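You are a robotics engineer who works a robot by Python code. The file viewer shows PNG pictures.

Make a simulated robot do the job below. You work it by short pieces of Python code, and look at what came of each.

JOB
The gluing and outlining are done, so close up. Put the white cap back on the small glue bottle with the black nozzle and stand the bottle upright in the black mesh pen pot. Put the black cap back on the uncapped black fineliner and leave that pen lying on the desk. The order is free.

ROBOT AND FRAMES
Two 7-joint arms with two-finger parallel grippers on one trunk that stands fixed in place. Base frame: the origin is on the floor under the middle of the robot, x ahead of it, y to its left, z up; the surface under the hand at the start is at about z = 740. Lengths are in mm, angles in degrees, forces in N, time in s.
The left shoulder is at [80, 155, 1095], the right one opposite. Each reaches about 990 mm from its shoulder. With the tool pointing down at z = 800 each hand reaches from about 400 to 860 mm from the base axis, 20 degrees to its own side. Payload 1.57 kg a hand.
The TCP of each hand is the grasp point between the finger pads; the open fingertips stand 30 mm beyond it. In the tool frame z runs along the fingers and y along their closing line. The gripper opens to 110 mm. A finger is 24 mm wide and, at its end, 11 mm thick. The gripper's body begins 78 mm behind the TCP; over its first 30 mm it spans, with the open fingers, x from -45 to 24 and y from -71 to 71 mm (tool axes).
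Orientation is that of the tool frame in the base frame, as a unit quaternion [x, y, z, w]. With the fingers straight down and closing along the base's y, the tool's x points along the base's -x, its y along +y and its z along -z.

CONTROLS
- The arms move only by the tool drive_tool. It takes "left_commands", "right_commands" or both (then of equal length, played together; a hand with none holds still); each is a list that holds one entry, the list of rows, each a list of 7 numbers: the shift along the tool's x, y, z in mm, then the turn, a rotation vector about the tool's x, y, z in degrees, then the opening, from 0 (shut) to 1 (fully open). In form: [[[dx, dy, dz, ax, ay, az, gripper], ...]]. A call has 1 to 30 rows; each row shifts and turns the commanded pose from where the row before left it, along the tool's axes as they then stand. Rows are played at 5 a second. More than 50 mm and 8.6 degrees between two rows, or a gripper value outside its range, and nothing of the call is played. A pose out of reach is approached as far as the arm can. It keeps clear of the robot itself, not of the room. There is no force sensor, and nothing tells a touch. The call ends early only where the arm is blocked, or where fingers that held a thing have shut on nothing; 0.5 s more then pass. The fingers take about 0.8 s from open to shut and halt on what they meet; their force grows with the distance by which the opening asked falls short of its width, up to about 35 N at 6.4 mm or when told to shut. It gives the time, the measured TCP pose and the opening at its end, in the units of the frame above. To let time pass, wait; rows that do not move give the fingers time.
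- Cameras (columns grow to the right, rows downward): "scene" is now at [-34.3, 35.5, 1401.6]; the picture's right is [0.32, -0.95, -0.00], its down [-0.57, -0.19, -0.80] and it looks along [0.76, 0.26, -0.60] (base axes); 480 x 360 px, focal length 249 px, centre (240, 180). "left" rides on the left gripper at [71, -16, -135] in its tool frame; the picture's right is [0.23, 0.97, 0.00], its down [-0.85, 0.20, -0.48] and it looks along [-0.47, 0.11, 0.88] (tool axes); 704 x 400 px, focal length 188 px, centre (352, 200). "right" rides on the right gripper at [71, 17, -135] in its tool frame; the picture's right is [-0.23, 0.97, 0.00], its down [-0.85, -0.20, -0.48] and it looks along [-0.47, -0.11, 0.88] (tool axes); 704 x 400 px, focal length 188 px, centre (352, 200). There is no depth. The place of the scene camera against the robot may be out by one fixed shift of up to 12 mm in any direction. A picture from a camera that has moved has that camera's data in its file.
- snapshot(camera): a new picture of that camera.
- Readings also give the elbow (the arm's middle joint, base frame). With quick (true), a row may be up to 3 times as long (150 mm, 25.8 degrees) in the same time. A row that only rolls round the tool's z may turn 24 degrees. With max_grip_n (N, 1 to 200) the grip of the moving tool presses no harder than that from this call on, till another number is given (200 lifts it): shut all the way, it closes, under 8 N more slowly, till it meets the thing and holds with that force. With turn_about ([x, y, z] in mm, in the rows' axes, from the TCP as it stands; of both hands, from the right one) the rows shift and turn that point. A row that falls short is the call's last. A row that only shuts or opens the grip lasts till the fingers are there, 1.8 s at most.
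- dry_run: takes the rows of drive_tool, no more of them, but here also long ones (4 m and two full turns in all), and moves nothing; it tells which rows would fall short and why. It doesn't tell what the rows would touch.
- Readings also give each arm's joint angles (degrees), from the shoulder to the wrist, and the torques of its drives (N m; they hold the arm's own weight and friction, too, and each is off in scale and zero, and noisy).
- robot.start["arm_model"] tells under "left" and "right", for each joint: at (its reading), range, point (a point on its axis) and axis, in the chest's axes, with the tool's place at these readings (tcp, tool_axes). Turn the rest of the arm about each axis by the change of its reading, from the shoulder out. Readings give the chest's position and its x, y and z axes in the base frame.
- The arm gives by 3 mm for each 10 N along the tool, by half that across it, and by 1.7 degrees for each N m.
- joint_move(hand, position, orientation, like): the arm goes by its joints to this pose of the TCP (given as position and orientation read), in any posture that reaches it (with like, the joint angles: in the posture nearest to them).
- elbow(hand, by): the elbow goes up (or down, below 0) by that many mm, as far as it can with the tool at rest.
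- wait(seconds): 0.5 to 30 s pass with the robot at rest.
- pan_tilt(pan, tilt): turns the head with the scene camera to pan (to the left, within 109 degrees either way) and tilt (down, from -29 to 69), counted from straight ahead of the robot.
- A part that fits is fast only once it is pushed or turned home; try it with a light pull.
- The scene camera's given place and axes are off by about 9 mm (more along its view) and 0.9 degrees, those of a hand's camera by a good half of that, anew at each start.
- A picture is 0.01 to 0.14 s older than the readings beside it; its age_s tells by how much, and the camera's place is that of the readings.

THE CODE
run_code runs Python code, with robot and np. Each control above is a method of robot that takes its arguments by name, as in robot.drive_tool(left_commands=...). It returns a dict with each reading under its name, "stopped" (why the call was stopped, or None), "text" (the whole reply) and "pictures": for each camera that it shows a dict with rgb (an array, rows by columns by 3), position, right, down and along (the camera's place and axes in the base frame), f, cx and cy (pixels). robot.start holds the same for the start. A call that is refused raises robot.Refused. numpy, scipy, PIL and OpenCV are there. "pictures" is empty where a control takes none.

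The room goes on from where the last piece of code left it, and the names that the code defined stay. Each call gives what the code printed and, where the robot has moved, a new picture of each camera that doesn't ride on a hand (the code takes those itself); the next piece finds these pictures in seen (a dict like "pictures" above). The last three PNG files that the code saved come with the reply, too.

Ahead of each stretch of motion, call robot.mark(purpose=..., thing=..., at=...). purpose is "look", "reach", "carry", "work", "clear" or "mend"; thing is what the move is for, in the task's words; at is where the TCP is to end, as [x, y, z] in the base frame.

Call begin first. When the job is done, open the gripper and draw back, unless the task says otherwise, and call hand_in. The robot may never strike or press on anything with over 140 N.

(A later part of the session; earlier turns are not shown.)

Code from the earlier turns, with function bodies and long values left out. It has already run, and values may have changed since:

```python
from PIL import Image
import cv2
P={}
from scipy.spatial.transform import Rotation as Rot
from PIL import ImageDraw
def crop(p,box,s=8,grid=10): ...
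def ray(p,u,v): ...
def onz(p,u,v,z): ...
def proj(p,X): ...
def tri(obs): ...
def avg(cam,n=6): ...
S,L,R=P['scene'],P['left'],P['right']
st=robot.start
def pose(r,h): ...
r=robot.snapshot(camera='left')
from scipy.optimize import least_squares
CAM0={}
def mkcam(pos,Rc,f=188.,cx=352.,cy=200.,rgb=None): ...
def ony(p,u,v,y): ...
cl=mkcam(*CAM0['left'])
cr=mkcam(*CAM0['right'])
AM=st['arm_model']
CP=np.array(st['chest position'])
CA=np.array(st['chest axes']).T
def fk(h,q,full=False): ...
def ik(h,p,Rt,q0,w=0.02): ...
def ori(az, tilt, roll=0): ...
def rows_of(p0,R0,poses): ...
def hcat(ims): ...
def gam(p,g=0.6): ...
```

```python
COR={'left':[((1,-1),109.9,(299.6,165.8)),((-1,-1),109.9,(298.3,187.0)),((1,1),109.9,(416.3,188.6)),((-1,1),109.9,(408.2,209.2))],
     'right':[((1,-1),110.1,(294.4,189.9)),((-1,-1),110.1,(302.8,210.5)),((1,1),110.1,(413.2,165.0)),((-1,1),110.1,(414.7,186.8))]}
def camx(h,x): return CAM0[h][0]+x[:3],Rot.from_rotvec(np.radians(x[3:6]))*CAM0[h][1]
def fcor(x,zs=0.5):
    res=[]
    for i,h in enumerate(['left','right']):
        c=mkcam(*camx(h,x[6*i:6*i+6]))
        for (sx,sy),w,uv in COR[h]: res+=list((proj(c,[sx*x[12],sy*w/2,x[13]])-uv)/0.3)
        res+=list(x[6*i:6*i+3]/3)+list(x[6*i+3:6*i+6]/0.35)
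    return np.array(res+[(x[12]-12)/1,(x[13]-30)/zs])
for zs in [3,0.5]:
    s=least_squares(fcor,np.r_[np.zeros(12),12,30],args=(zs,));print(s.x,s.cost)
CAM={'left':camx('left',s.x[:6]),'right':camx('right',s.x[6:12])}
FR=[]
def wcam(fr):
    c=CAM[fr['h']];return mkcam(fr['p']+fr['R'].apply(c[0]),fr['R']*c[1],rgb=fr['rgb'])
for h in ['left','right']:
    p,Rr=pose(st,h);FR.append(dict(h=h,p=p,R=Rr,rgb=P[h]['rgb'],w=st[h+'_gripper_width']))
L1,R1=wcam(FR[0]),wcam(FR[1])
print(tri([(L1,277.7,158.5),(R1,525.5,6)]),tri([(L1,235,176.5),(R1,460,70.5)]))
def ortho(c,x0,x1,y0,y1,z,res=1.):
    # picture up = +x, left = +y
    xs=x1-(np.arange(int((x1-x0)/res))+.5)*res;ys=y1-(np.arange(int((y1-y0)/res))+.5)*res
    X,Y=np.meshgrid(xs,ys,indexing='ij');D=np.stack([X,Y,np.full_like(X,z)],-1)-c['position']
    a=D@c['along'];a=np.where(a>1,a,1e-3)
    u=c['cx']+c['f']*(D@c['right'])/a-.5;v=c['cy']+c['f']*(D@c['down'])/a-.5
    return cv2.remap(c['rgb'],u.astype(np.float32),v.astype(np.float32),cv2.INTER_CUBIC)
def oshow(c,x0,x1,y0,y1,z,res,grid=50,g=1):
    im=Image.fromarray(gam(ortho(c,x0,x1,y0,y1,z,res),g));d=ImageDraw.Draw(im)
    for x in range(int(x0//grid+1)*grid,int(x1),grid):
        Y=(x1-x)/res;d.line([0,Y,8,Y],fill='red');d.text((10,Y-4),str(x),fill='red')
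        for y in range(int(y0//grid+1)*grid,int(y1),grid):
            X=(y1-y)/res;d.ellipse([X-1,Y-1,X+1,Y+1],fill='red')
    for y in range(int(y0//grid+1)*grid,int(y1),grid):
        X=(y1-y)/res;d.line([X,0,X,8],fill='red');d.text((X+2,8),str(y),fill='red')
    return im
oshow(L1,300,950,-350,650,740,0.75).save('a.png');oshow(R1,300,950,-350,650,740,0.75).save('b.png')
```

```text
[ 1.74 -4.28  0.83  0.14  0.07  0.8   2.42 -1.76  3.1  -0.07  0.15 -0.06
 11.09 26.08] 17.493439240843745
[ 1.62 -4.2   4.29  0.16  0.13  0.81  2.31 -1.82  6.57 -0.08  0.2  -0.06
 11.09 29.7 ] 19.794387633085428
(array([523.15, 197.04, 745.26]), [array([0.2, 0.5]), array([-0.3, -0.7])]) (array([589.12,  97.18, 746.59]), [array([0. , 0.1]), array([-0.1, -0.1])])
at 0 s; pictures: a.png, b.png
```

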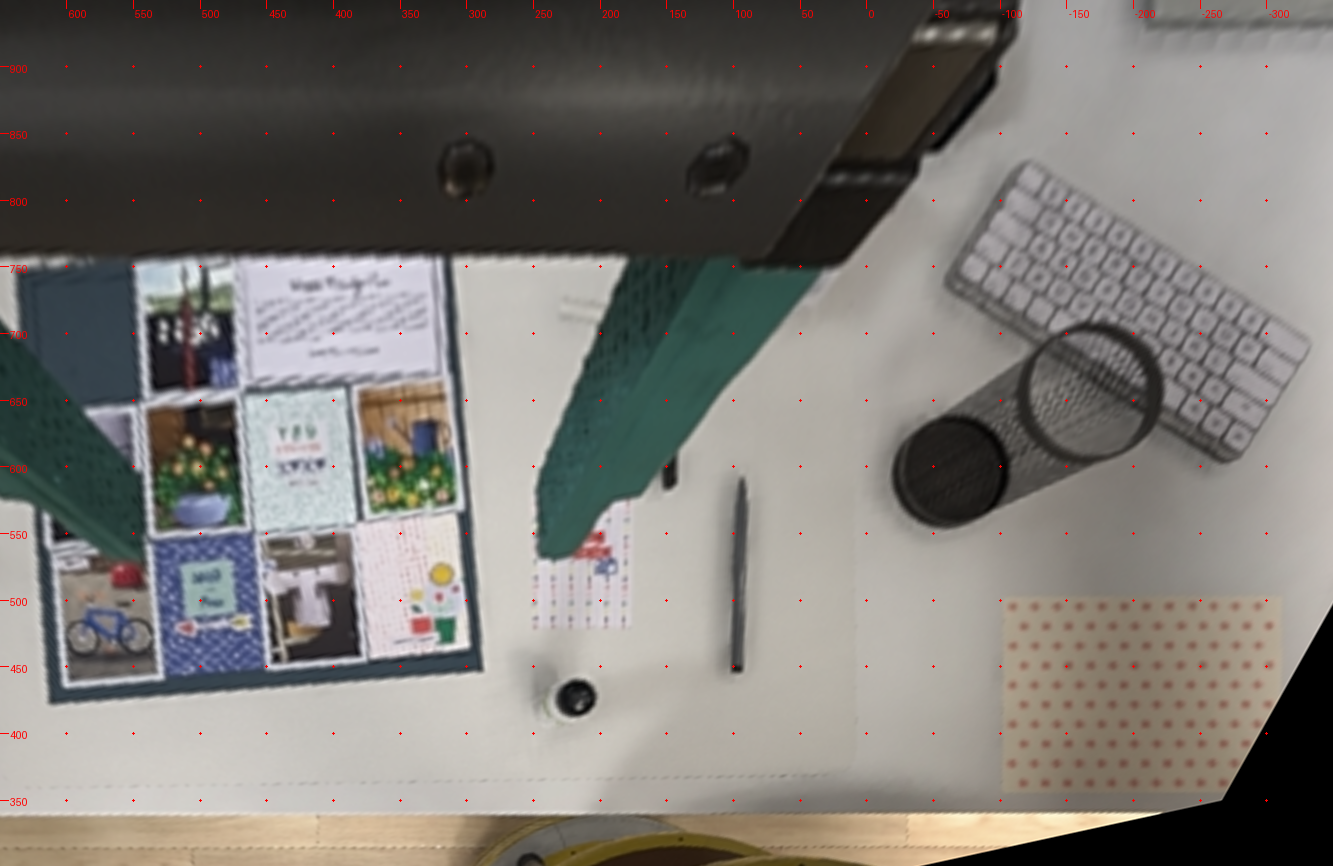

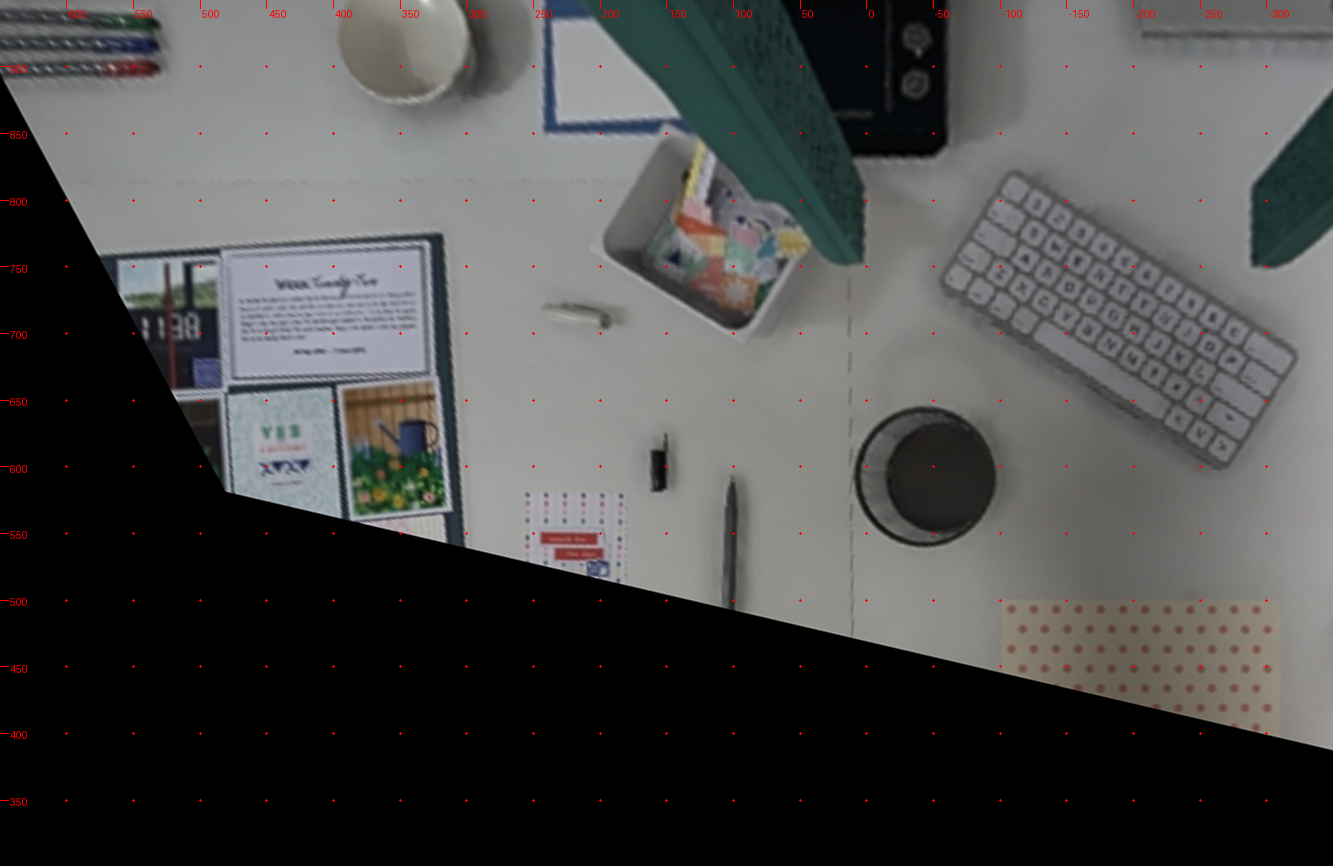

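```python
from scipy.spatial.transform import Slerp
from scipy.ndimage import gaussian_filter1d
last=st;G={'left':1.0,'right':1.0}
def cur(h): return pose(last,h)
def dense(h,wps,vp,vr,blend):
    p0,R0=cur(h);pts=[(p0,R0,G[h])]+[(np.array(p,float),Rr,g) for p,Rr,g in wps]
    T=[0]
    for a,b in zip(pts,pts[1:]): T.append(T[-1]+max(np.linalg.norm(b[0]-a[0])/vp,np.degrees((a[1].inv()*b[1]).magnitude())/vr,1e-3))
    T=np.array(T);N=600;t=np.linspace(0,T[-1],N)
    Q=Slerp(T,Rot.concatenate([a[1] for a in pts]))(np.clip(t,0,T[-1])).as_quat()
    for i in range(1,N):
        if Q[i]@Q[i-1]<0:Q[i]*=-1
    X=np.c_[np.stack([np.interp(t,T,[a[0][k] for a in pts]) for k in range(3)],1),Q,np.interp(t,T,[a[2] for a in pts])]
    if len(pts)>2 and blend>0:
        E=np.r_[2*X[0]-X[:0:-1],X,2*X[-1]-X[-2::-1]]
        X=gaussian_filter1d(E,min(blend/T[-1]*N,N/8),axis=0)[N-1:2*N-1]
    return X,T[-1]
def plan(vp=35,vr=7.8,blend=0.6,n=None,**hw):
    D={h:dense(h,w,vp,vr,blend) for h,w in hw.items()}
    T=max(d[1] for d in D.values());ramp=min(2.,T)
    if n is None:n=max(1,int(np.ceil(T+ramp)))
    tt=np.linspace(0,n,2001);v=np.minimum(1,np.minimum(tt,n-tt)/max(min(2.,n/2),1e-3));s=np.cumsum(v);s/=s[-1];s=np.interp(np.arange(1,n+1),tt,s)
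    out={}
    for h,(X,_) in D.items():
        Y=np.stack([np.interp(s,np.linspace(0,1,len(X)),X[:,k]) for k in range(8)],1)
        out[h]=[(y[:3],Rot.from_quat(y[3:7]),float(np.clip(round(y[7],4),0,1))) for y in Y]
    return out
def cmds(pl): return {h+'_commands':[rows_of(*cur(h),ps)] for h,ps in pl.items()}
def dry(pl): print(len(list(pl.values())[0]),'rows:',robot.dry_run(**cmds(pl))['text'])
def report(hs,pl=None):
    for h in hs:
        p,Rr=cur(h);print(h,'p',p,'w',last[h+'_gripper_width'],'q',last[h+'_joint angles'],'elbow',last[h+'_elbow'],'tq',last[h+'_joint torques'])
        if pl and h in pl: print('   err',p-pl[h][-1][0],np.degrees((Rr*pl[h][-1][1].inv()).as_rotvec()))
    print('t',last['time_s'],'stopped',last['stopped'])
def run(pl,**kw):
    global last
    last=robot.drive_tool(**cmds(pl),**kw)
    for h in pl:G[h]=pl[h][-1][2]
    report(pl.keys(),pl)
def grip(h,g,**kw):
    global last
    last=robot.drive_tool(**{h+'_commands':[[[0,0,0,0,0,0,g]]]},**kw);G[h]=g;report([h])
def shot(h,n=6):
    p=avg(h,n);pp,Rr=cur(h);fr=dict(h=h,p=pp,R=Rr,rgb=p['rgb'],w=last[h+'_gripper_width'],raw=p);FR.append(fr);print('frame',len(FR)-1,h);return fr
def big(fr,s=2): 
    im=Image.fromarray(fr['rgb']);return im.resize((im.width*s,im.height*s),Image.BICUBIC)
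pl=plan(left=[([505,255,935],ori(285,17),0.7)],right=[([580,-70,950],ori(80,17),0.7)])
dry(pl)
robot.mark(purpose='reach',thing='black cap and uncapped black fineliner',at=[505,255,935])
run(pl);print(last['text'],last['pictures'].keys())
big(shot('left')).save('a.png');big(shot('right')).save('b.png')
```

```text
16 rows: every row is in reach
left p [505.  255.3 937. ] w 76.0 q [13.0, 22.3, -9.6, 119.0, 19.3, 39.2, 67.8] elbow [257.2, 256.8, 1433.0] tq [-3.71, -15.45, 0.71, -4.61, 0.43, 0.06, 0.11]
   err [0.  0.3 2. ] [-0.08  0.11  0.11]
right p [577.8 -70.8 949.4] w 76.3 q [-17.5, 30.5, -18.2, 109.5, 25.6, 40.8, 82.2] elbow [304.2, -148.8, 1421.6] tq [-3.28, -15.02, -1.41, -4.96, 0.34, -0.1, 0.18]
   err [-2.2 -0.8 -0.6] [-0.18  0.03 -0.  ]
t 4.5 stopped None
time_s: 4.5
left_position: [505.0, 255.3, 937.0]
left_orientation: [0.785, -0.601, 0.117, 0.091]
left_gripper_width: 76.0
left_joint angles: [13.0, 22.3, -9.6, 119.0, 19.3, 39.2, 67.8]
left_joint torques: [-3.71, -15.45, 0.71, -4.61, 0.43, 0.06, 0.11]
left_elbow: [257.2, 256.8, 1433.0]
right_position: [577.8, -70.8, 949.4]
right_orientation: [0.758, 0.636, 0.112, -0.094]
right_gripper_width: 76.3
right_joint angles: [-17.5, 30.5, -18.2, 109.5, 25.6, 40.8, 82.2]
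right_joint torques: [-3.28, -15.02, -1.41, -4.96, 0.34, -0.1, 0.18]
right_elbow: [304.2, -148.8, 1421.6]
left joints allow a turn about the tool's z of: [320.0, -140.0]
right joints allow a turn about the tool's z of: [120.0, -330.0]
chest position: [83.9, -0.2, 1095.7]
chest axes: [[1.0, 0.0, -0.0032], [0.0, 1.0, -0.0005], [0.0032, 0.0005, 1.0]]
head pan, tilt: [18.9, 36.6] dict_keys([])
frame 2 left
frame 3 right
at 5 s; pictures: scene, a.png, b.png
```

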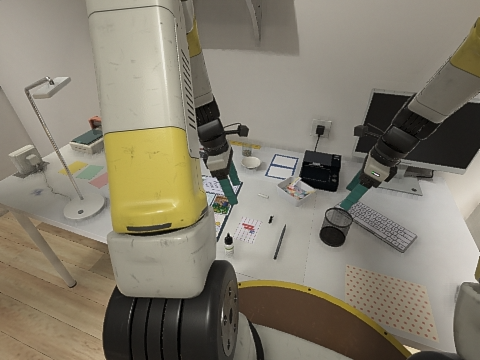

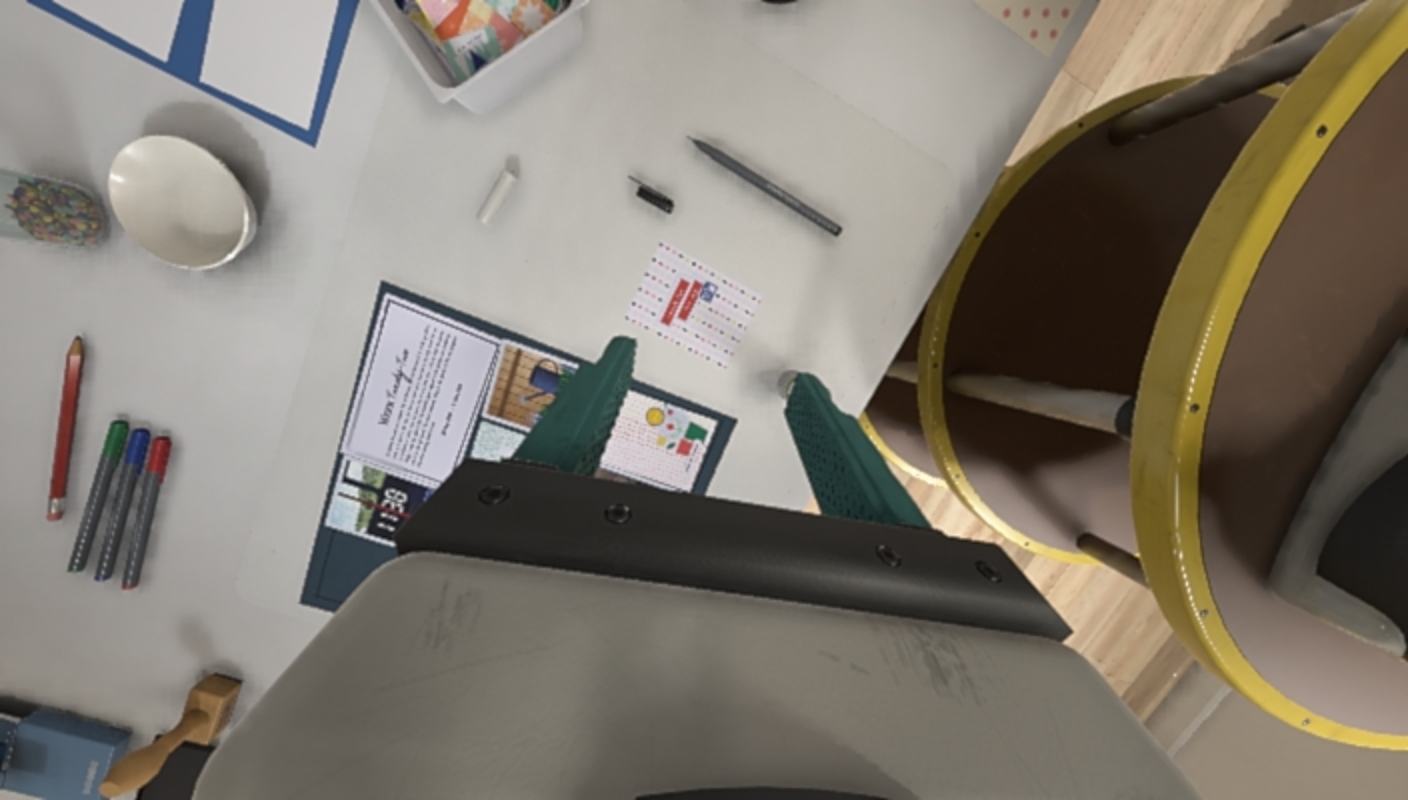

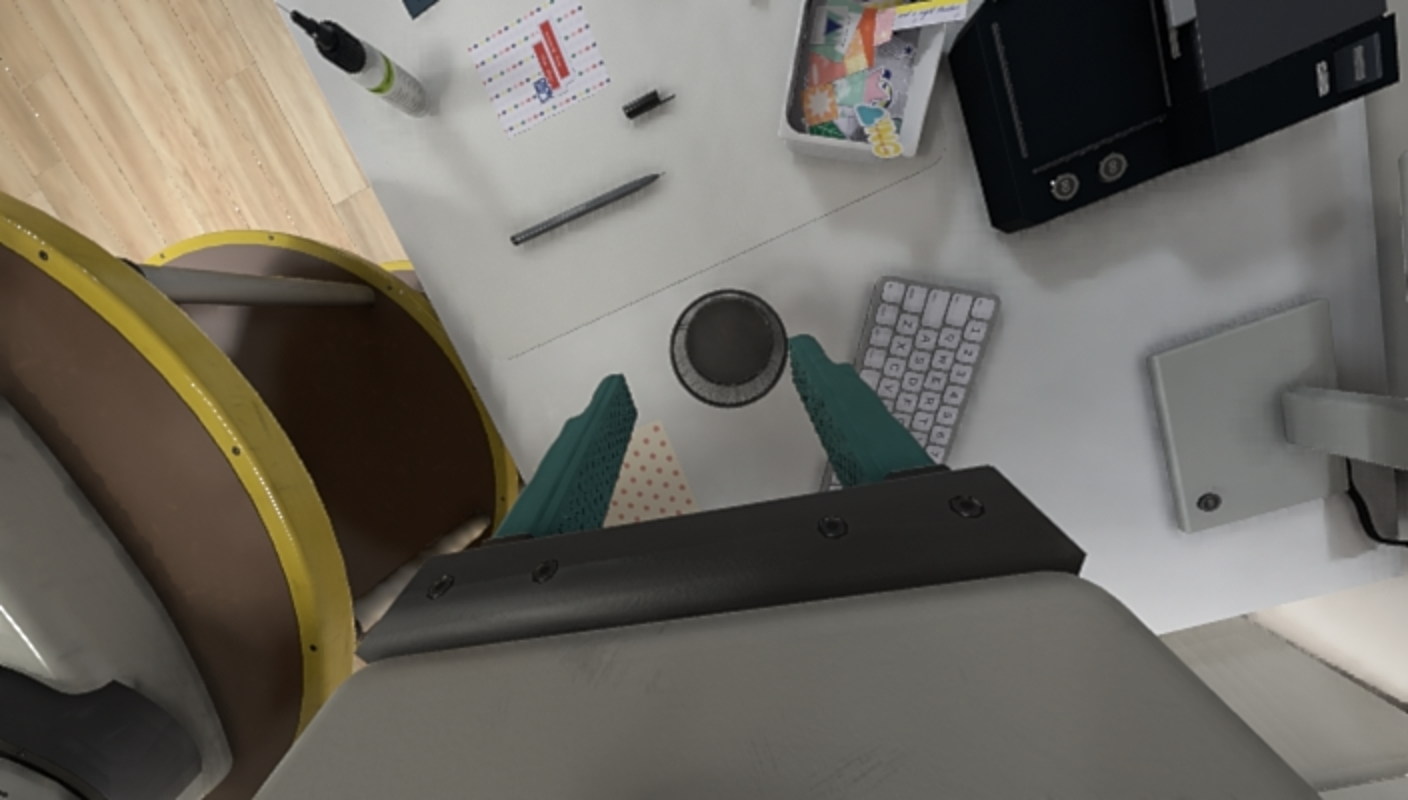

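```python
crop(FR[2],(225,55,435,130),7).save('a.png')
crop(FR[3],(125,0,350,135),6).save('b.png')
def handmask(fr):
    m=np.zeros((400,704),np.uint8)
    poly=np.array([(90,400),(172,285),(170,245),(215,218),(515,268),(545,315),(610,400)])
    if fr['h']=='right': poly=np.array([(120,400),(172,328),(205,270),(520,220),(565,265),(560,295),(665,400)])
    cv2.fillPoly(m,[poly],1)
    c=mkcam(*CAM[fr['h']])
    for sy in (-1,1):
        pts=[proj(c,[x,sy*(fr['w']/2+y),z]) for x in(-14,14) for y,z in[(-1,33),(13,33),(20,-10),(-1,-80),(22,-80)]]
        cv2.fillConvexPoly(m,cv2.convexHull(np.array(pts).astype(np.int32)),1)
    for b in fr.get('ex',[]): m[b[1]:b[3],b[0]:b[2]]=1
    return 1-cv2.dilate(m,np.ones((5,5),np.uint8))
# flat regions: name, box, z
REG={'card':[(482,578,180,252),741.],'board':[(455,760,320,600),743.],'dots':[(362,496,-300,-108),740.],'sheet':[(845,1010,130,250),740.]}
def matches(frs,res=0.7,hw=17):
    tracks=[]
    for name,(b,z) in REG.items():
        x0,x1,y0,y1=b[0]-35,b[1]+35,b[2]-35,b[3]+35
        O={};M={}
        for i in frs:
            c=wcam(FR[i]);o=ortho(c,x0,x1,y0,y1,z,res).astype(np.float32)
            O[i]=cv2.GaussianBlur(o,(0,0),1.3)-cv2.GaussianBlur(o,(0,0),9)
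            c['rgb']=handmask(FR[i])*255;M[i]=ortho(c,x0,x1,y0,y1,z,res)>250
        step=20 if name=='card' else 32
        for x in np.arange(b[0]+8,b[1],step):
          for y in np.arange(b[2]+8,b[3],step):
            r,cc=int((x1-x)/res),int((y1-y)/res);sr=SR;H=hw+sr
            vis=[i for i in frs if M[i][r-H:r+H+1,cc-H:cc+H+1].all()]
            if len(vis)<2:continue
            vis.sort(key=lambda i:np.linalg.norm(wcam(FR[i])['position']-[x,y,z]))
            T=O[vis[0]][r-hw:r+hw+1,cc-hw:cc+hw+1];g=T.mean(2);gy,gx=np.gradient(g)
            ev=np.linalg.eigvalsh([[np.mean(gx*gx),np.mean(gx*gy)],[np.mean(gx*gy),np.mean(gy*gy)]])
            if ev[0]<0.8 or ev[0]/ev[1]<0.2:continue
            W=lambda r,c:[x1-(r+.5)*res,y1-(c+.5)*res,z]
            ob=[(vis[0],proj(wcam(FR[vis[0]]),W(r,cc)))]
            for i in vis[1:]:
                n=cv2.matchTemplate(O[i][r-H:r+H+1,cc-H:cc+H+1],T,cv2.TM_CCOEFF_NORMED);a,bb=np.unravel_index(n.argmax(),n.shape)
                if n.max()<0.8 or min(a,bb)==0 or max(a,bb)==2*sr:continue
                sub=lambda m,c,p:0.5*(m-p)/(m-2*c+p)
                ob.append((i,proj(wcam(FR[i]),W(r+a-sr+sub(*n[a-1:a+2,bb]),cc+bb-sr+sub(*n[a,bb-1:bb+2])))))
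            if len(ob)>1:tracks.append((name,ob))
    return tracks
SR=14
XC=s.x[:12].copy()
def ba(tracks,frs,sp=0.3,sa=0.06,freef=False):
    global XC
    names=list(REG);ti=np.array([k for k,(n,ob) in enumerate(tracks) for _ in ob]);fi=np.array([frs.index(i) for n,ob in tracks for i,_ in ob]);uv=np.array([u for n,ob in tracks for _,u in ob]);ri=np.array([names.index(n) for n,ob in tracks for _ in ob])
    def f(x,ret=False):
        cam={'left':camx('left',x[:6]),'right':camx('right',x[6:12])};res=[];ff={'left':188+x[18],'right':188+x[19]}
        for i,h in enumerate(cam):
            c=mkcam(*cam[h],f=ff[h])
            for (sx,sy),w,u in COR[h]: res+=list((proj(c,[sx*x[12],sy*(w/2+x[20]),x[13]])-u)/0.5)
            res+=list(x[6*i:6*i+3]/3.5)+list(x[6*i+3:6*i+6]/0.5)
        res+=[(x[12]-12)/1,(x[13]-30)/3,x[20]/1]+list((x[14:18]-741)/10)+list(x[18:20]/(3 if freef else 0.01))
        D=x[21:].reshape(-1,6);res+=list((D/np.r_[[sp]*3,[sa]*3]).ravel())
        O=[];M=[];F=[]
        for k,i in enumerate(frs):
            fr=FR[i];Rr=Rot.from_rotvec(np.radians(D[k,3:]))*fr['R'];c=cam[fr['h']]
            O.append(fr['p']+D[k,:3]+Rr.apply(c[0]));M.append((Rr*c[1]).as_matrix());F.append(ff[fr['h']])
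        O=np.array(O)[fi];M=np.array(M)[fi];F=np.array(F)[fi][:,None]
        d=np.einsum('nij,nj->ni',M,np.c_[(uv-[352,200])/F,np.ones(len(uv))]);t=(x[14:18][ri]-O[:,2])/d[:,2];X=O+d*t[:,None]
        w=1/t**2;Xm=np.stack([np.bincount(ti,X[:,k]*w)/np.bincount(ti,w) for k in range(3)],1)[ti]
        q=np.einsum('nji,nj->ni',M,Xm-O);e=q[:,:2]/q[:,2:]*F+[352,200]-uv
        if ret:return e
        e=e.ravel()/0.2
        return np.r_[res,e/(1+(e/2)**2)**.25]
    s=least_squares(f,np.r_[XC,11.5,30,[REG[n][1] for n in names],0,0,0,np.zeros(6*len(frs))]);x=s.x
    sd=np.sqrt(np.diag(np.linalg.inv(s.jac.T@s.jac)));e=f(x,True)
    print('n',len(tracks),len(e),np.bincount(fi),'rms',e.std(),'med',np.median(abs(e)),'cost',s.cost)
    print('L',x[:6],sd[:6]);print('R',x[6:12],sd[6:12]);print('pad',x[[12,13,20]],sd[[12,13,20]],'z',x[14:18],sd[14:18],'df',x[18:20],sd[18:20]);print(x[21:].reshape(-1,6))
    if not freef:
        XC=x[:12].copy();CAM['left']=camx('left',x[:6]);CAM['right']=camx('right',x[6:12])
        for k,n in enumerate(names):REG[n][1]=x[14+k]
    return x
frs=[0,1,2,3]
for it in range(2): tr=matches(frs);x=ba(tr,frs)
x=ba(tr,frs,freef=True)
```

```text
n 33 71 [18 23 18 12] rms 0.060090216633910516 med 0.029081914615730398 cost 20.68619317922472
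L [ 2.99 -4.38  2.09  0.09  0.29  1.01] [0.88 0.46 1.65 0.08 0.15 0.1 ]
R [ 3.48 -0.1   5.93  0.41  0.24 -0.16] [0.85 0.44 1.59 0.08 0.13 0.09]
pad [11.33 31.59  1.12] [0.2  1.54 0.43] z [742.83 743.87 740.21 740.98] [1.45 1.45 1.65 1.55] df [-0.  0.] [0.01 0.01]
[[ 0.04  0.15  0.18 -0.01 -0.02 -0.01]
 [-0.04  0.   -0.16 -0.03 -0.01  0.04]
 [-0.12 -0.21 -0.03 -0.03  0.02 -0.02]
 [ 0.12  0.06  0.01  0.01 -0.02 -0.03]]
n 31 67 [16 22 17 12] rms 0.05378126427516813 med 0.03200793322250206 cost 18.65186062360771
L [ 2.74 -4.23  2.04  0.12  0.28  1.04] [0.9  0.45 1.68 0.08 0.15 0.1 ]
R [ 3.34 -0.22  5.62  0.39  0.26 -0.16] [0.86 0.43 1.61 0.08 0.13 0.09]
pad [11.3  31.04  0.99] [0.2  1.55 0.43] z [742.52 744.37 740.54 740.92] [1.44 1.46 1.65 1.56] df [-0.  0.] [0.01 0.01]
[[ 0.05  0.09  0.12 -0.02 -0.02  0.01]
 [-0.04 -0.06 -0.15 -0.04 -0.02  0.05]
 [-0.15 -0.13 -0.   -0.02  0.02 -0.04]
 [ 0.14  0.1   0.03  0.02 -0.02 -0.03]]
n 31 67 [16 22 17 12] rms 0.05422052402005388 med 0.03158737942888479 cost 18.405558159597437
L [ 2.07 -4.17  2.91  0.11  0.31  1.01] [1.33 0.51 2.07 0.09 0.16 0.11]
R [ 3.08 -0.35  5.63  0.38  0.29 -0.17] [1.28 0.49 1.96 0.08 0.14 0.09]
pad [11.27 30.74  0.85] [0.21 1.67 0.52] z [742.69 744.44 740.81 740.87] [1.48 1.51 1.75 1.69] df [-0.75 -0.04] [1.08 1.02]
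[[ 0.06  0.1   0.1  -0.02 -0.01  0.01]
 [-0.03 -0.08 -0.15 -0.03 -0.02  0.05]
 [-0.17 -0.13  0.01 -0.02  0.02 -0.04]
 [ 0.13  0.11  0.04  0.02 -0.02 -0.03]]
at 5 s; pictures: a.png, b.png
```

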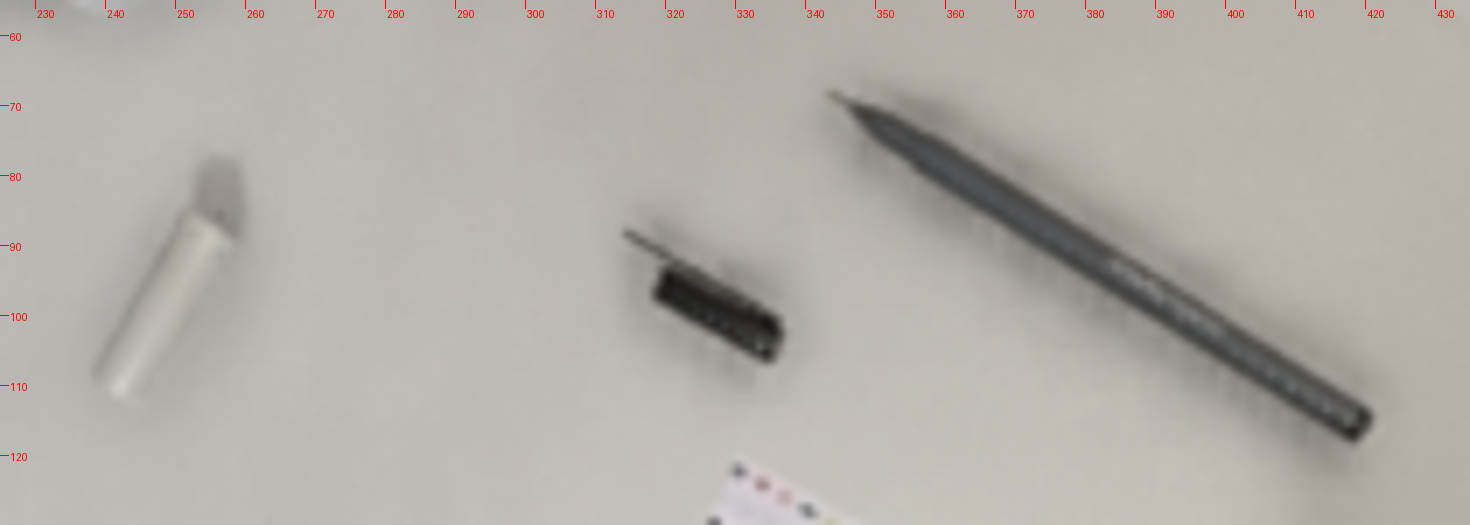

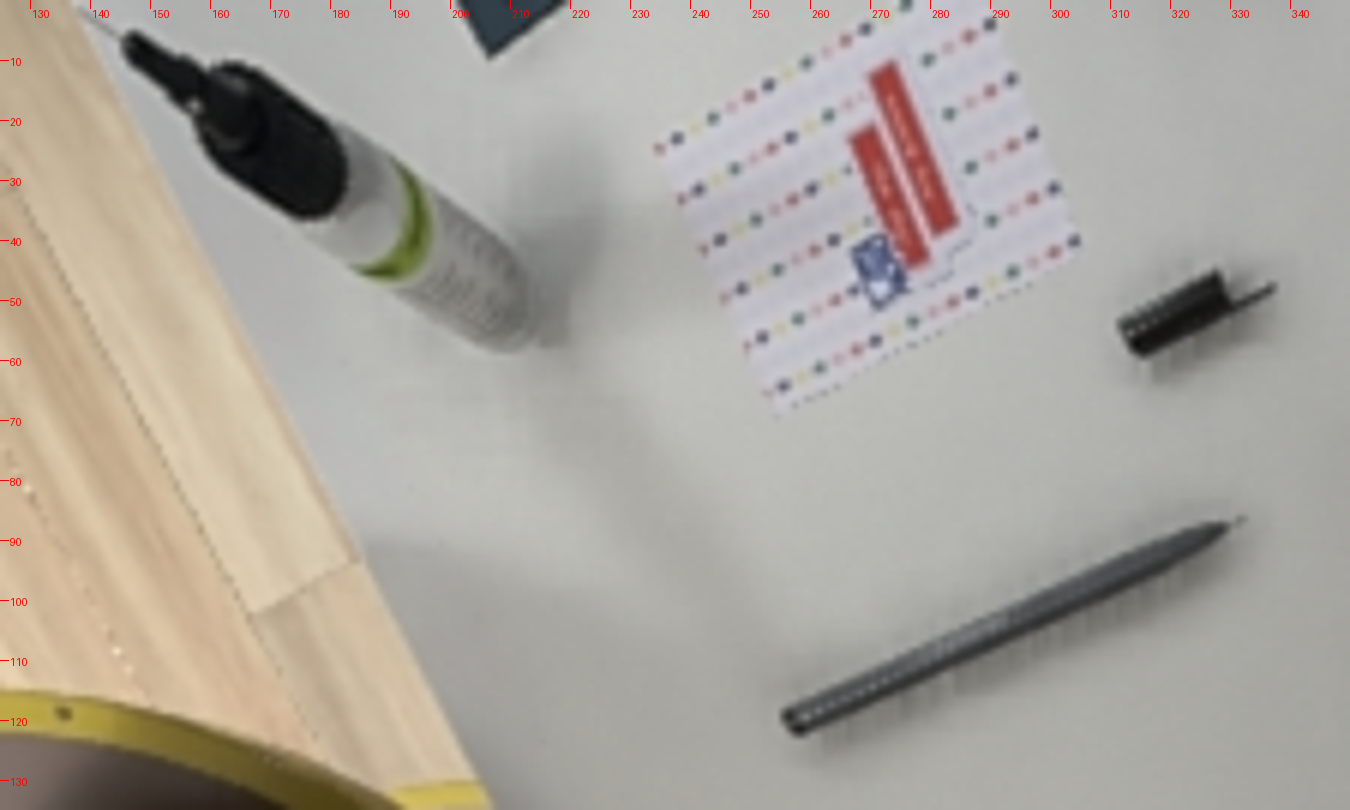

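```python
def T(*obs):
    X,e=tri([(wcam(FR[i]),u,v) for i,u,v in obs]);return X,np.array(e).ravel()
print('clip tip',T((2,314,87.8),(3,337.7,47.4),(1,486.3,85.3)))
print('cap mouth',T((2,319.4,95.0),(3,329.3,48.3),(1,490.5,76.2)))
print('cap end',T((2,335.8,104.3),(3,313,56.3),(1,491.3,57.3)))
print('pen tip',T((2,343,68),(3,332.5,86.2),(1,459.8,73.2)))
print('pen end',T((2,419.8,115.8),(3,256.2,120.5),(0,231.5,112.7)))
print('wcap open',T((2,255.3,86.8),(1,505,125)))
print('wcap closed',T((2,241.5,111),(1,528.5,123.8),(0,288,227)))
print('nozzle top',T((3,146.5,6.7),(0,286.5,115.5)))
print('pot rim',T((3,364.5,174),(1,383,90.5),(0,127,177.5)))
hcat([oshow(wcam(FR[i]),570,640,85,175,747,0.2,10) for i in (1,2,3)]).save('a.png')
pl=plan(left=[([565,158,825],ori(360,30),0.36)])
dry(pl)
```

```text
clip tip (array([622.44, 144.13, 746.13]), array([-0.1, -0. , -0. ,  0. , -0. , -0. ]))
cap mouth (array([609.54, 149.64, 745.97]), array([ 0.4,  0.1, -0.1, -0.6, -0.4,  0.3]))
cap end (array([579.93, 149.72, 744.78]), array([ 0.2,  0.1,  0.3,  0.1,  0.3, -0.1]))
pen tip (array([592.25,  95.39, 745.65]), array([ 0.7,  0.2,  0.2, -0.3, -0. ,  0.4]))
pen end (array([441.96,  99.23, 745.79]), array([ 0.6,  0.4,  0.5,  0. , -0. ,  0.3]))
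wcap open (array([703.78, 186.75, 748.71]), array([0.2, 0.1, 0. , 0.1]))
wcap closed (array([710.32, 230.63, 750.04]), array([-0.4, -0.1, -0.3, -0.5,  0. ,  0.2]))
nozzle top (array([412.02, 238.37, 833.48]), array([-0.5,  1.1,  0.4,  0.9]))
pot rim (array([588.25, -58.5 , 834.74]), array([-1.5,  1.1, -0.1,  0.7,  0.8,  0.8]))
12 rows: every row is in reach
at 5 s; pictures: scene, a.png
```

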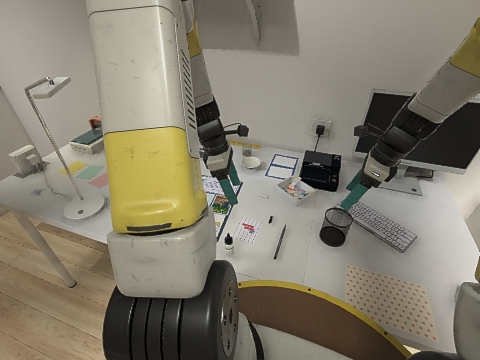

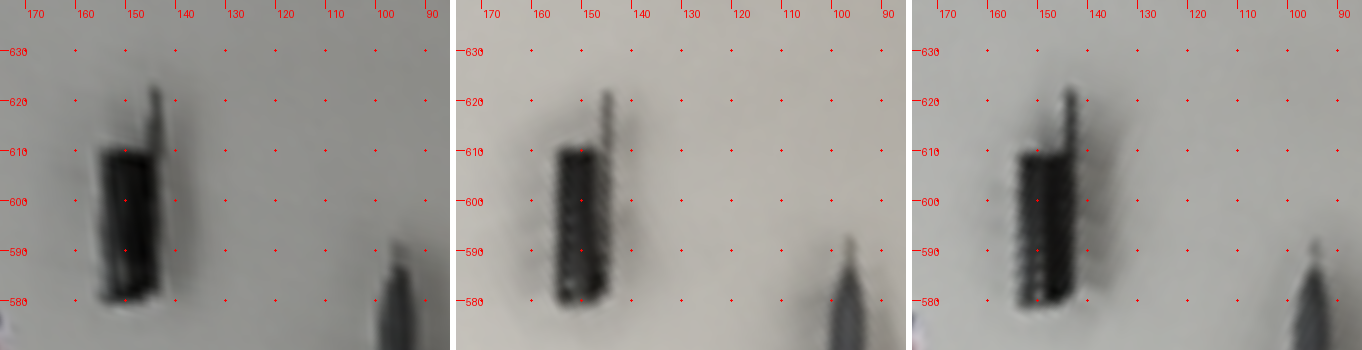

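```python
pl=plan(left=[([569,149,804],ori(360,30),0.33)])
dry(pl)
robot.mark(purpose='reach',thing='black cap',at=[582,149,775])
run(pl)
fr=shot('left');big(fr).save('a.png');crop(fr,(315,130,395,215),12,5).save('b.png')
frs=[0,1,2,3,4];SR=7
tr=matches(frs);x=ba(tr,frs)
```

```text
12 rows: every row is in reach
left p [568.5 148.5 805.7] w 37.1 q [39.1, 54.4, 44.4, 132.4, 47.4, -45.8, 109.6] elbow [357.8, 374.2, 1268.0] tq [-5.25, -17.66, 6.49, -0.41, -0.43, -0.34, 0.12]
   err [-0.5 -0.5  1.7] [-0.08  0.09 -0.14]
t 7.3 stopped None
frame 4 left
n 52 130 [31 32 22 13 32] rms 0.05850982396479692 med 0.031857856712576904 cost 26.708068268909443
L [ 2.07 -4.27  1.82  0.13  0.39  0.97] [0.48 0.25 1.15 0.05 0.07 0.08]
R [ 3.08 -0.41  5.58  0.37  0.28 -0.21] [0.6  0.37 1.23 0.07 0.09 0.07]
pad [11.25 30.41  0.8 ] [0.19 0.88 0.32] z [742.57 744.62 741.16 741.04] [1.19 1.17 1.31 1.3 ] df [-0. -0.] [0.01 0.01]
[[ 0.12  0.05  0.29 -0.04 -0.03 -0.01]
 [-0.04 -0.07 -0.21 -0.04 -0.03  0.06]
 [-0.2  -0.22  0.03 -0.03  0.02 -0.05]
 [ 0.17  0.15  0.07  0.03 -0.02 -0.04]
 [-0.05  0.09 -0.18 -0.03 -0.01  0.03]]
at 7 s; pictures: scene, a.png, b.png
```

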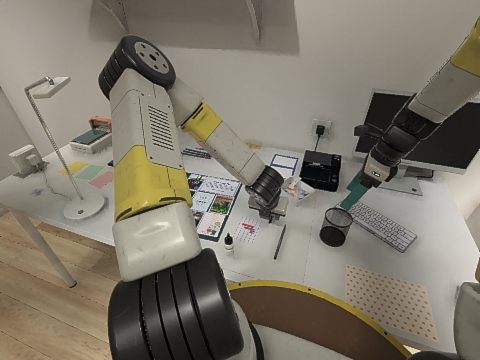

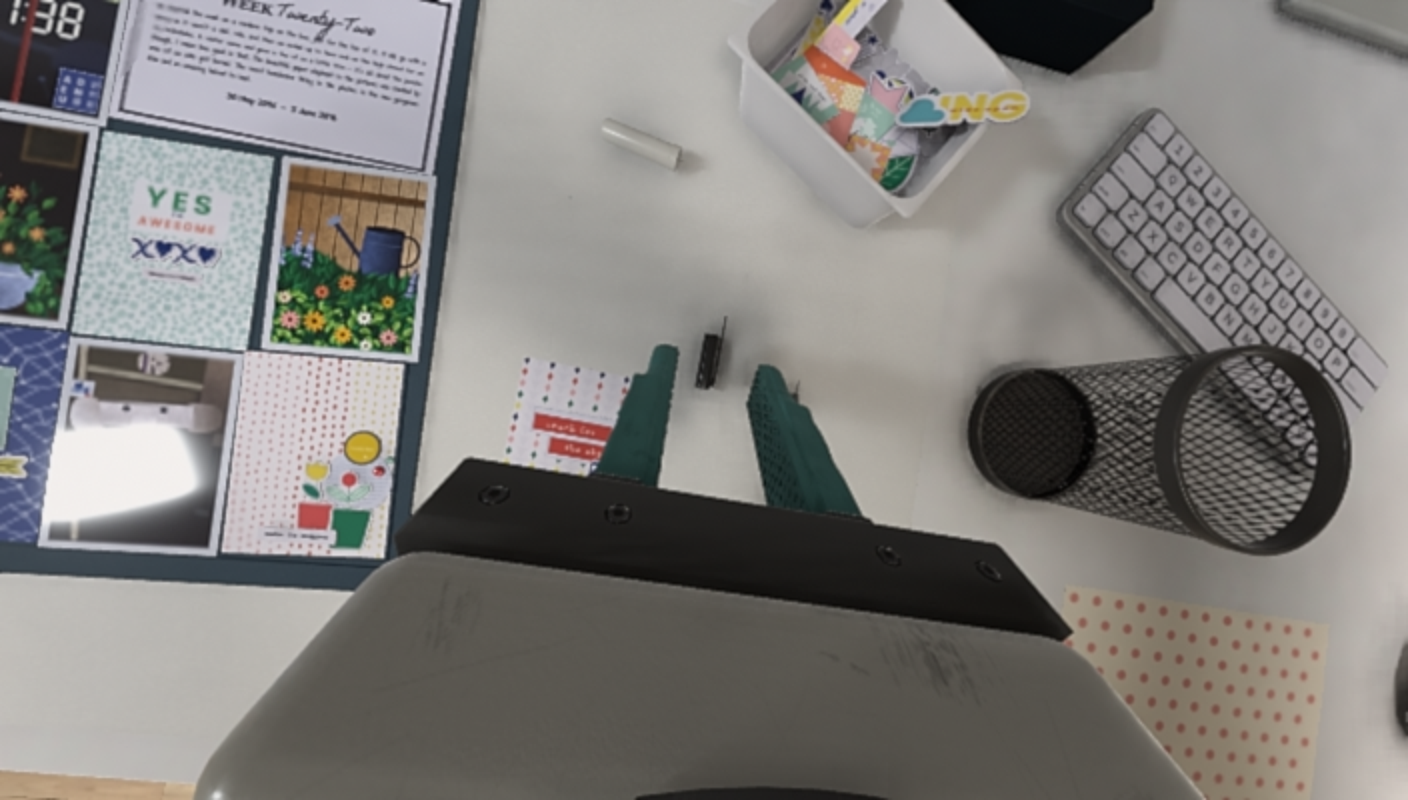

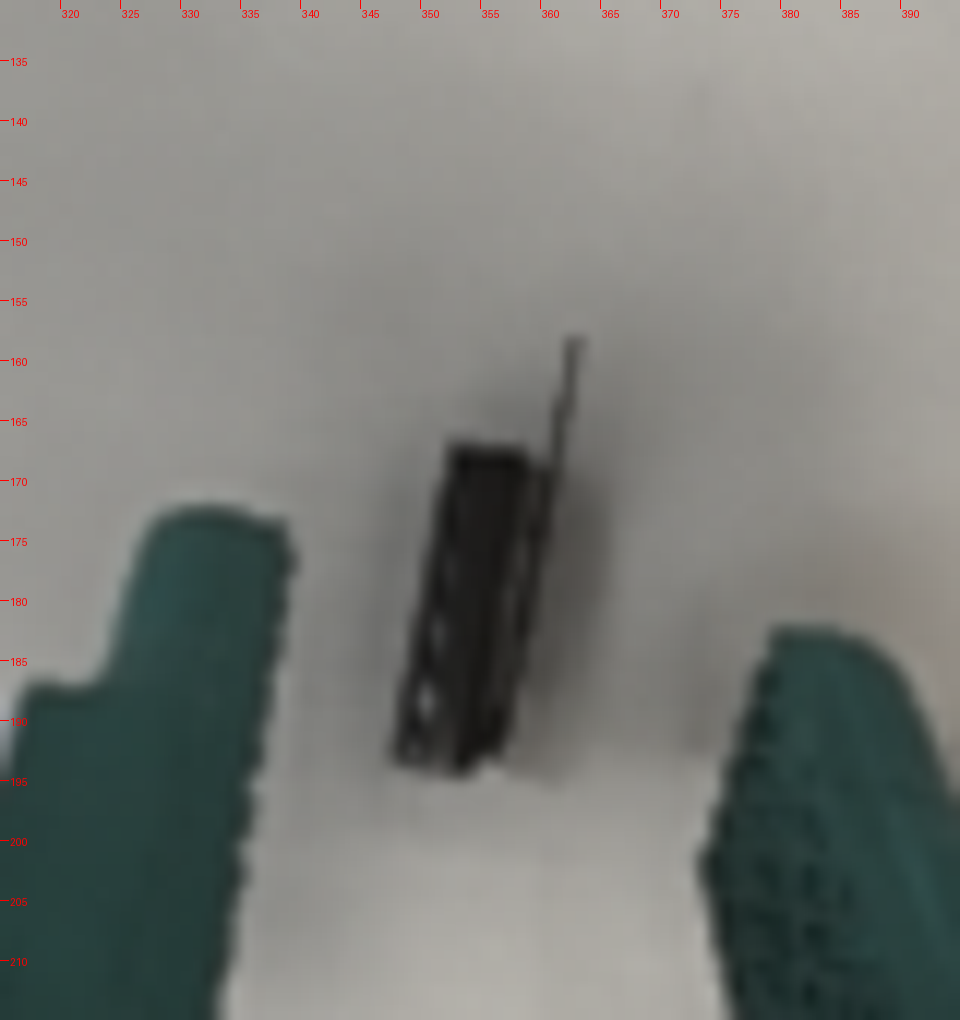

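```python
COR['left']+=[((1,-1),37.1,(339.5,173.5)),((1,1),37.1,(379.2,181.8)),((-1,1),37.1,(372.9,202.0))]
x=ba(tr,frs)
for h in CAM:
    c=mkcam(*CAM[h])
    print(h,np.array([proj(c,[sx*x[12],sy*(w/2+x[20]),x[13]])-u for (sx,sy),w,u in COR[h]]).ravel())
print('clip tip',T((2,314,87.8),(3,337.7,47.4),(1,486.3,85.3),(4,362.9,158)))
print('cap mouth',T((2,319.4,95.0),(3,329.3,48.3),(1,490.5,76.2),(4,355.7,167.3)))
print('cap end',T((2,335.8,104.3),(3,313,56.3),(1,491.3,57.3),(4,351.1,194.4)))
print('pen tip',T((2,343,68),(3,332.5,86.2),(1,459.8,73.2)))
print('pen end',T((2,419.8,115.8),(3,256.2,120.5),(0,231.5,112.7)))
oshow(wcam(FR[4]),570,630,130,170,746,0.08,5).save('a.png')
crop(FR[4],(290,50,355,95),14,5).save('b.png')
hcat([oshow(wcam(FR[i]),680,740,170,250,748,0.2,10) for i in (1,2,4)]).save('c.png')
```

```text
n 52 130 [31 32 22 13 32] rms 0.05882724897452871 med 0.031867429906995426 cost 27.51079360738977
L [ 2.06 -4.18  1.87  0.13  0.39  0.96] [0.44 0.23 1.08 0.05 0.07 0.08]
R [ 2.9  -0.48  5.63  0.36  0.29 -0.22] [0.55 0.37 1.14 0.07 0.09 0.07]
pad [11.22 30.15  0.64] [0.16 0.83 0.25] z [742.48 744.53 741.1  740.93] [1.11 1.1  1.23 1.23] df [-0. -0.] [0.01 0.01]
[[ 0.1   0.01  0.28 -0.04 -0.03 -0.01]
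 [-0.05 -0.09 -0.2  -0.04 -0.03  0.06]
 [-0.16 -0.21  0.02 -0.03  0.02 -0.06]
 [ 0.18  0.16  0.07  0.04 -0.02 -0.04]
 [-0.07  0.13 -0.17 -0.03 -0.    0.03]]
left [ 0.32 -0.36 -0.31  0.56 -0.46  0.35 -0.45 -0.68 -0.   -0.03  0.27 -0.23
  0.33 -0.07]
right [-0.02  0.27 -0.28 -0.58  0.    0.09  0.24  0.92]
clip tip (array([622.48, 144.14, 746.01]), array([-0. , -0.1,  0.1, -0.2, -0.1, -0. , -0. ,  0.2]))
cap mouth (array([609.77, 149.89, 745.62]), array([ 0.3,  0.2,  0.1, -0.9, -0.4,  0.4,  0.2,  0.7]))
cap end (array([579.67, 149.76, 744.49]), array([ 0.4,  0.2,  0.2,  0.1,  0.2, -0.2,  0.1, -0.5]))
pen tip (array([592.26,  95.32, 745.53]), array([ 0.8,  0.3,  0.3, -0.5, -0.1,  0.4]))
pen end (array([442.01,  98.98, 745.62]), array([ 0.6,  0.4,  0.5, -0.1, -0.1,  0.2]))
at 7 s; pictures: a.png, b.png, c.png
```

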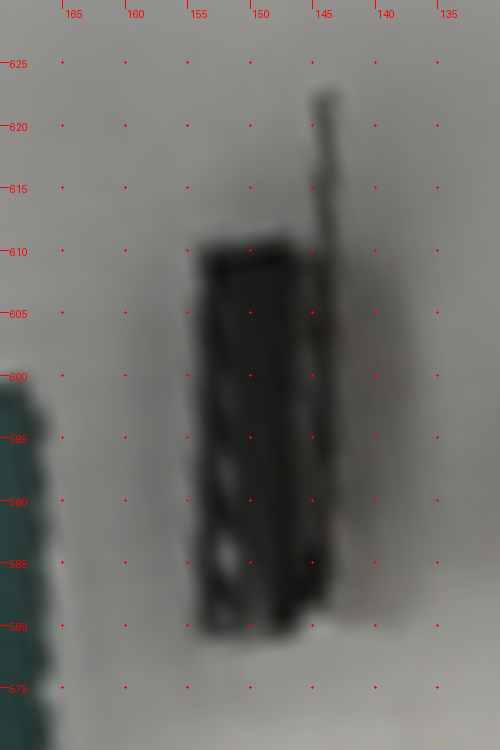

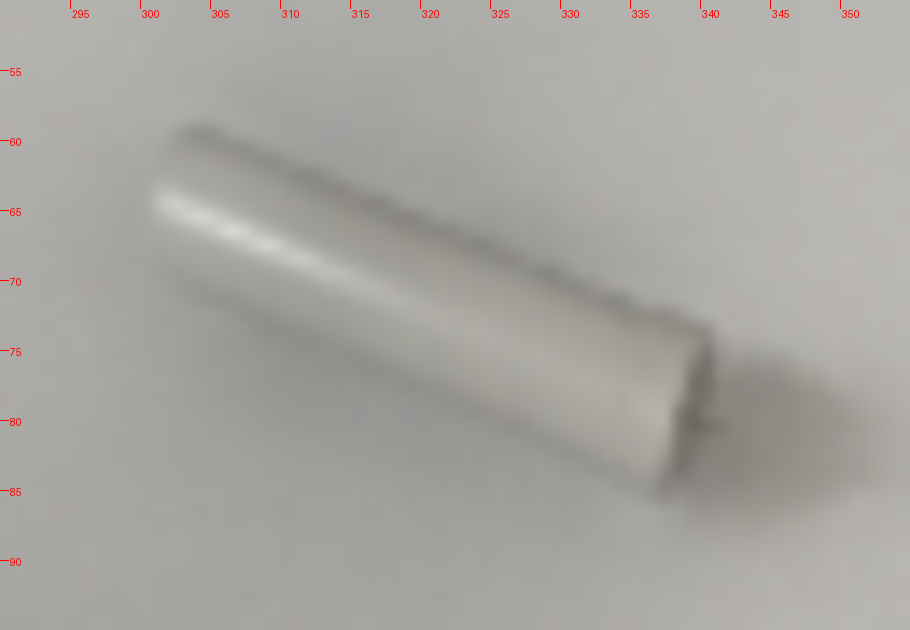

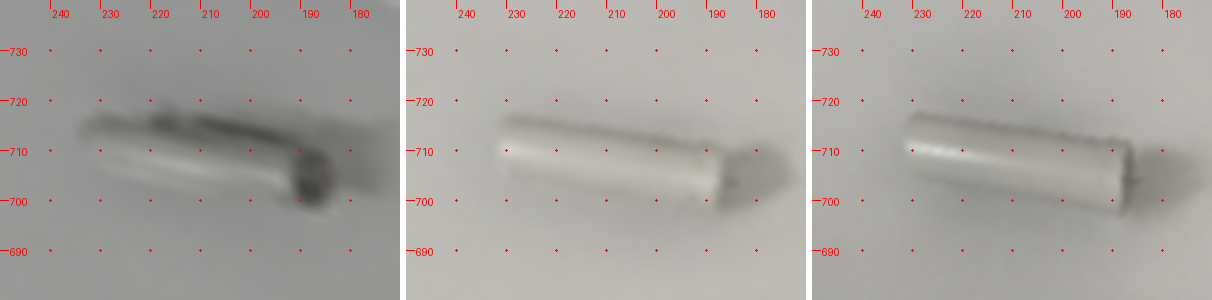

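```python
pl=plan(vp=18,left=[([583.5,149,774.2],ori(360,30),0.22)])
run(pl)
fr=shot('left');crop(fr,(315,130,395,215),12,5).save('b.png')
fr=shot('right');crop(fr,(230,0,400,130),7,10).save('a.png')
```

```text
left p [582.5 149.5 772.4] w 25.3 q [38.2, 59.5, 42.0, 128.5, 43.7, -46.7, 109.7] elbow [372.9, 375.6, 1238.0] tq [-3.97, -17.5, 5.59, -0.91, -0.33, -0.38, 0.03]
   err [-1.   0.5 -1.8] [ 0.11 -0.27  0.03]
t 8.4 stopped None
frame 5 left
frame 6 right
at 8 s; pictures: scene, b.png, a.png
```

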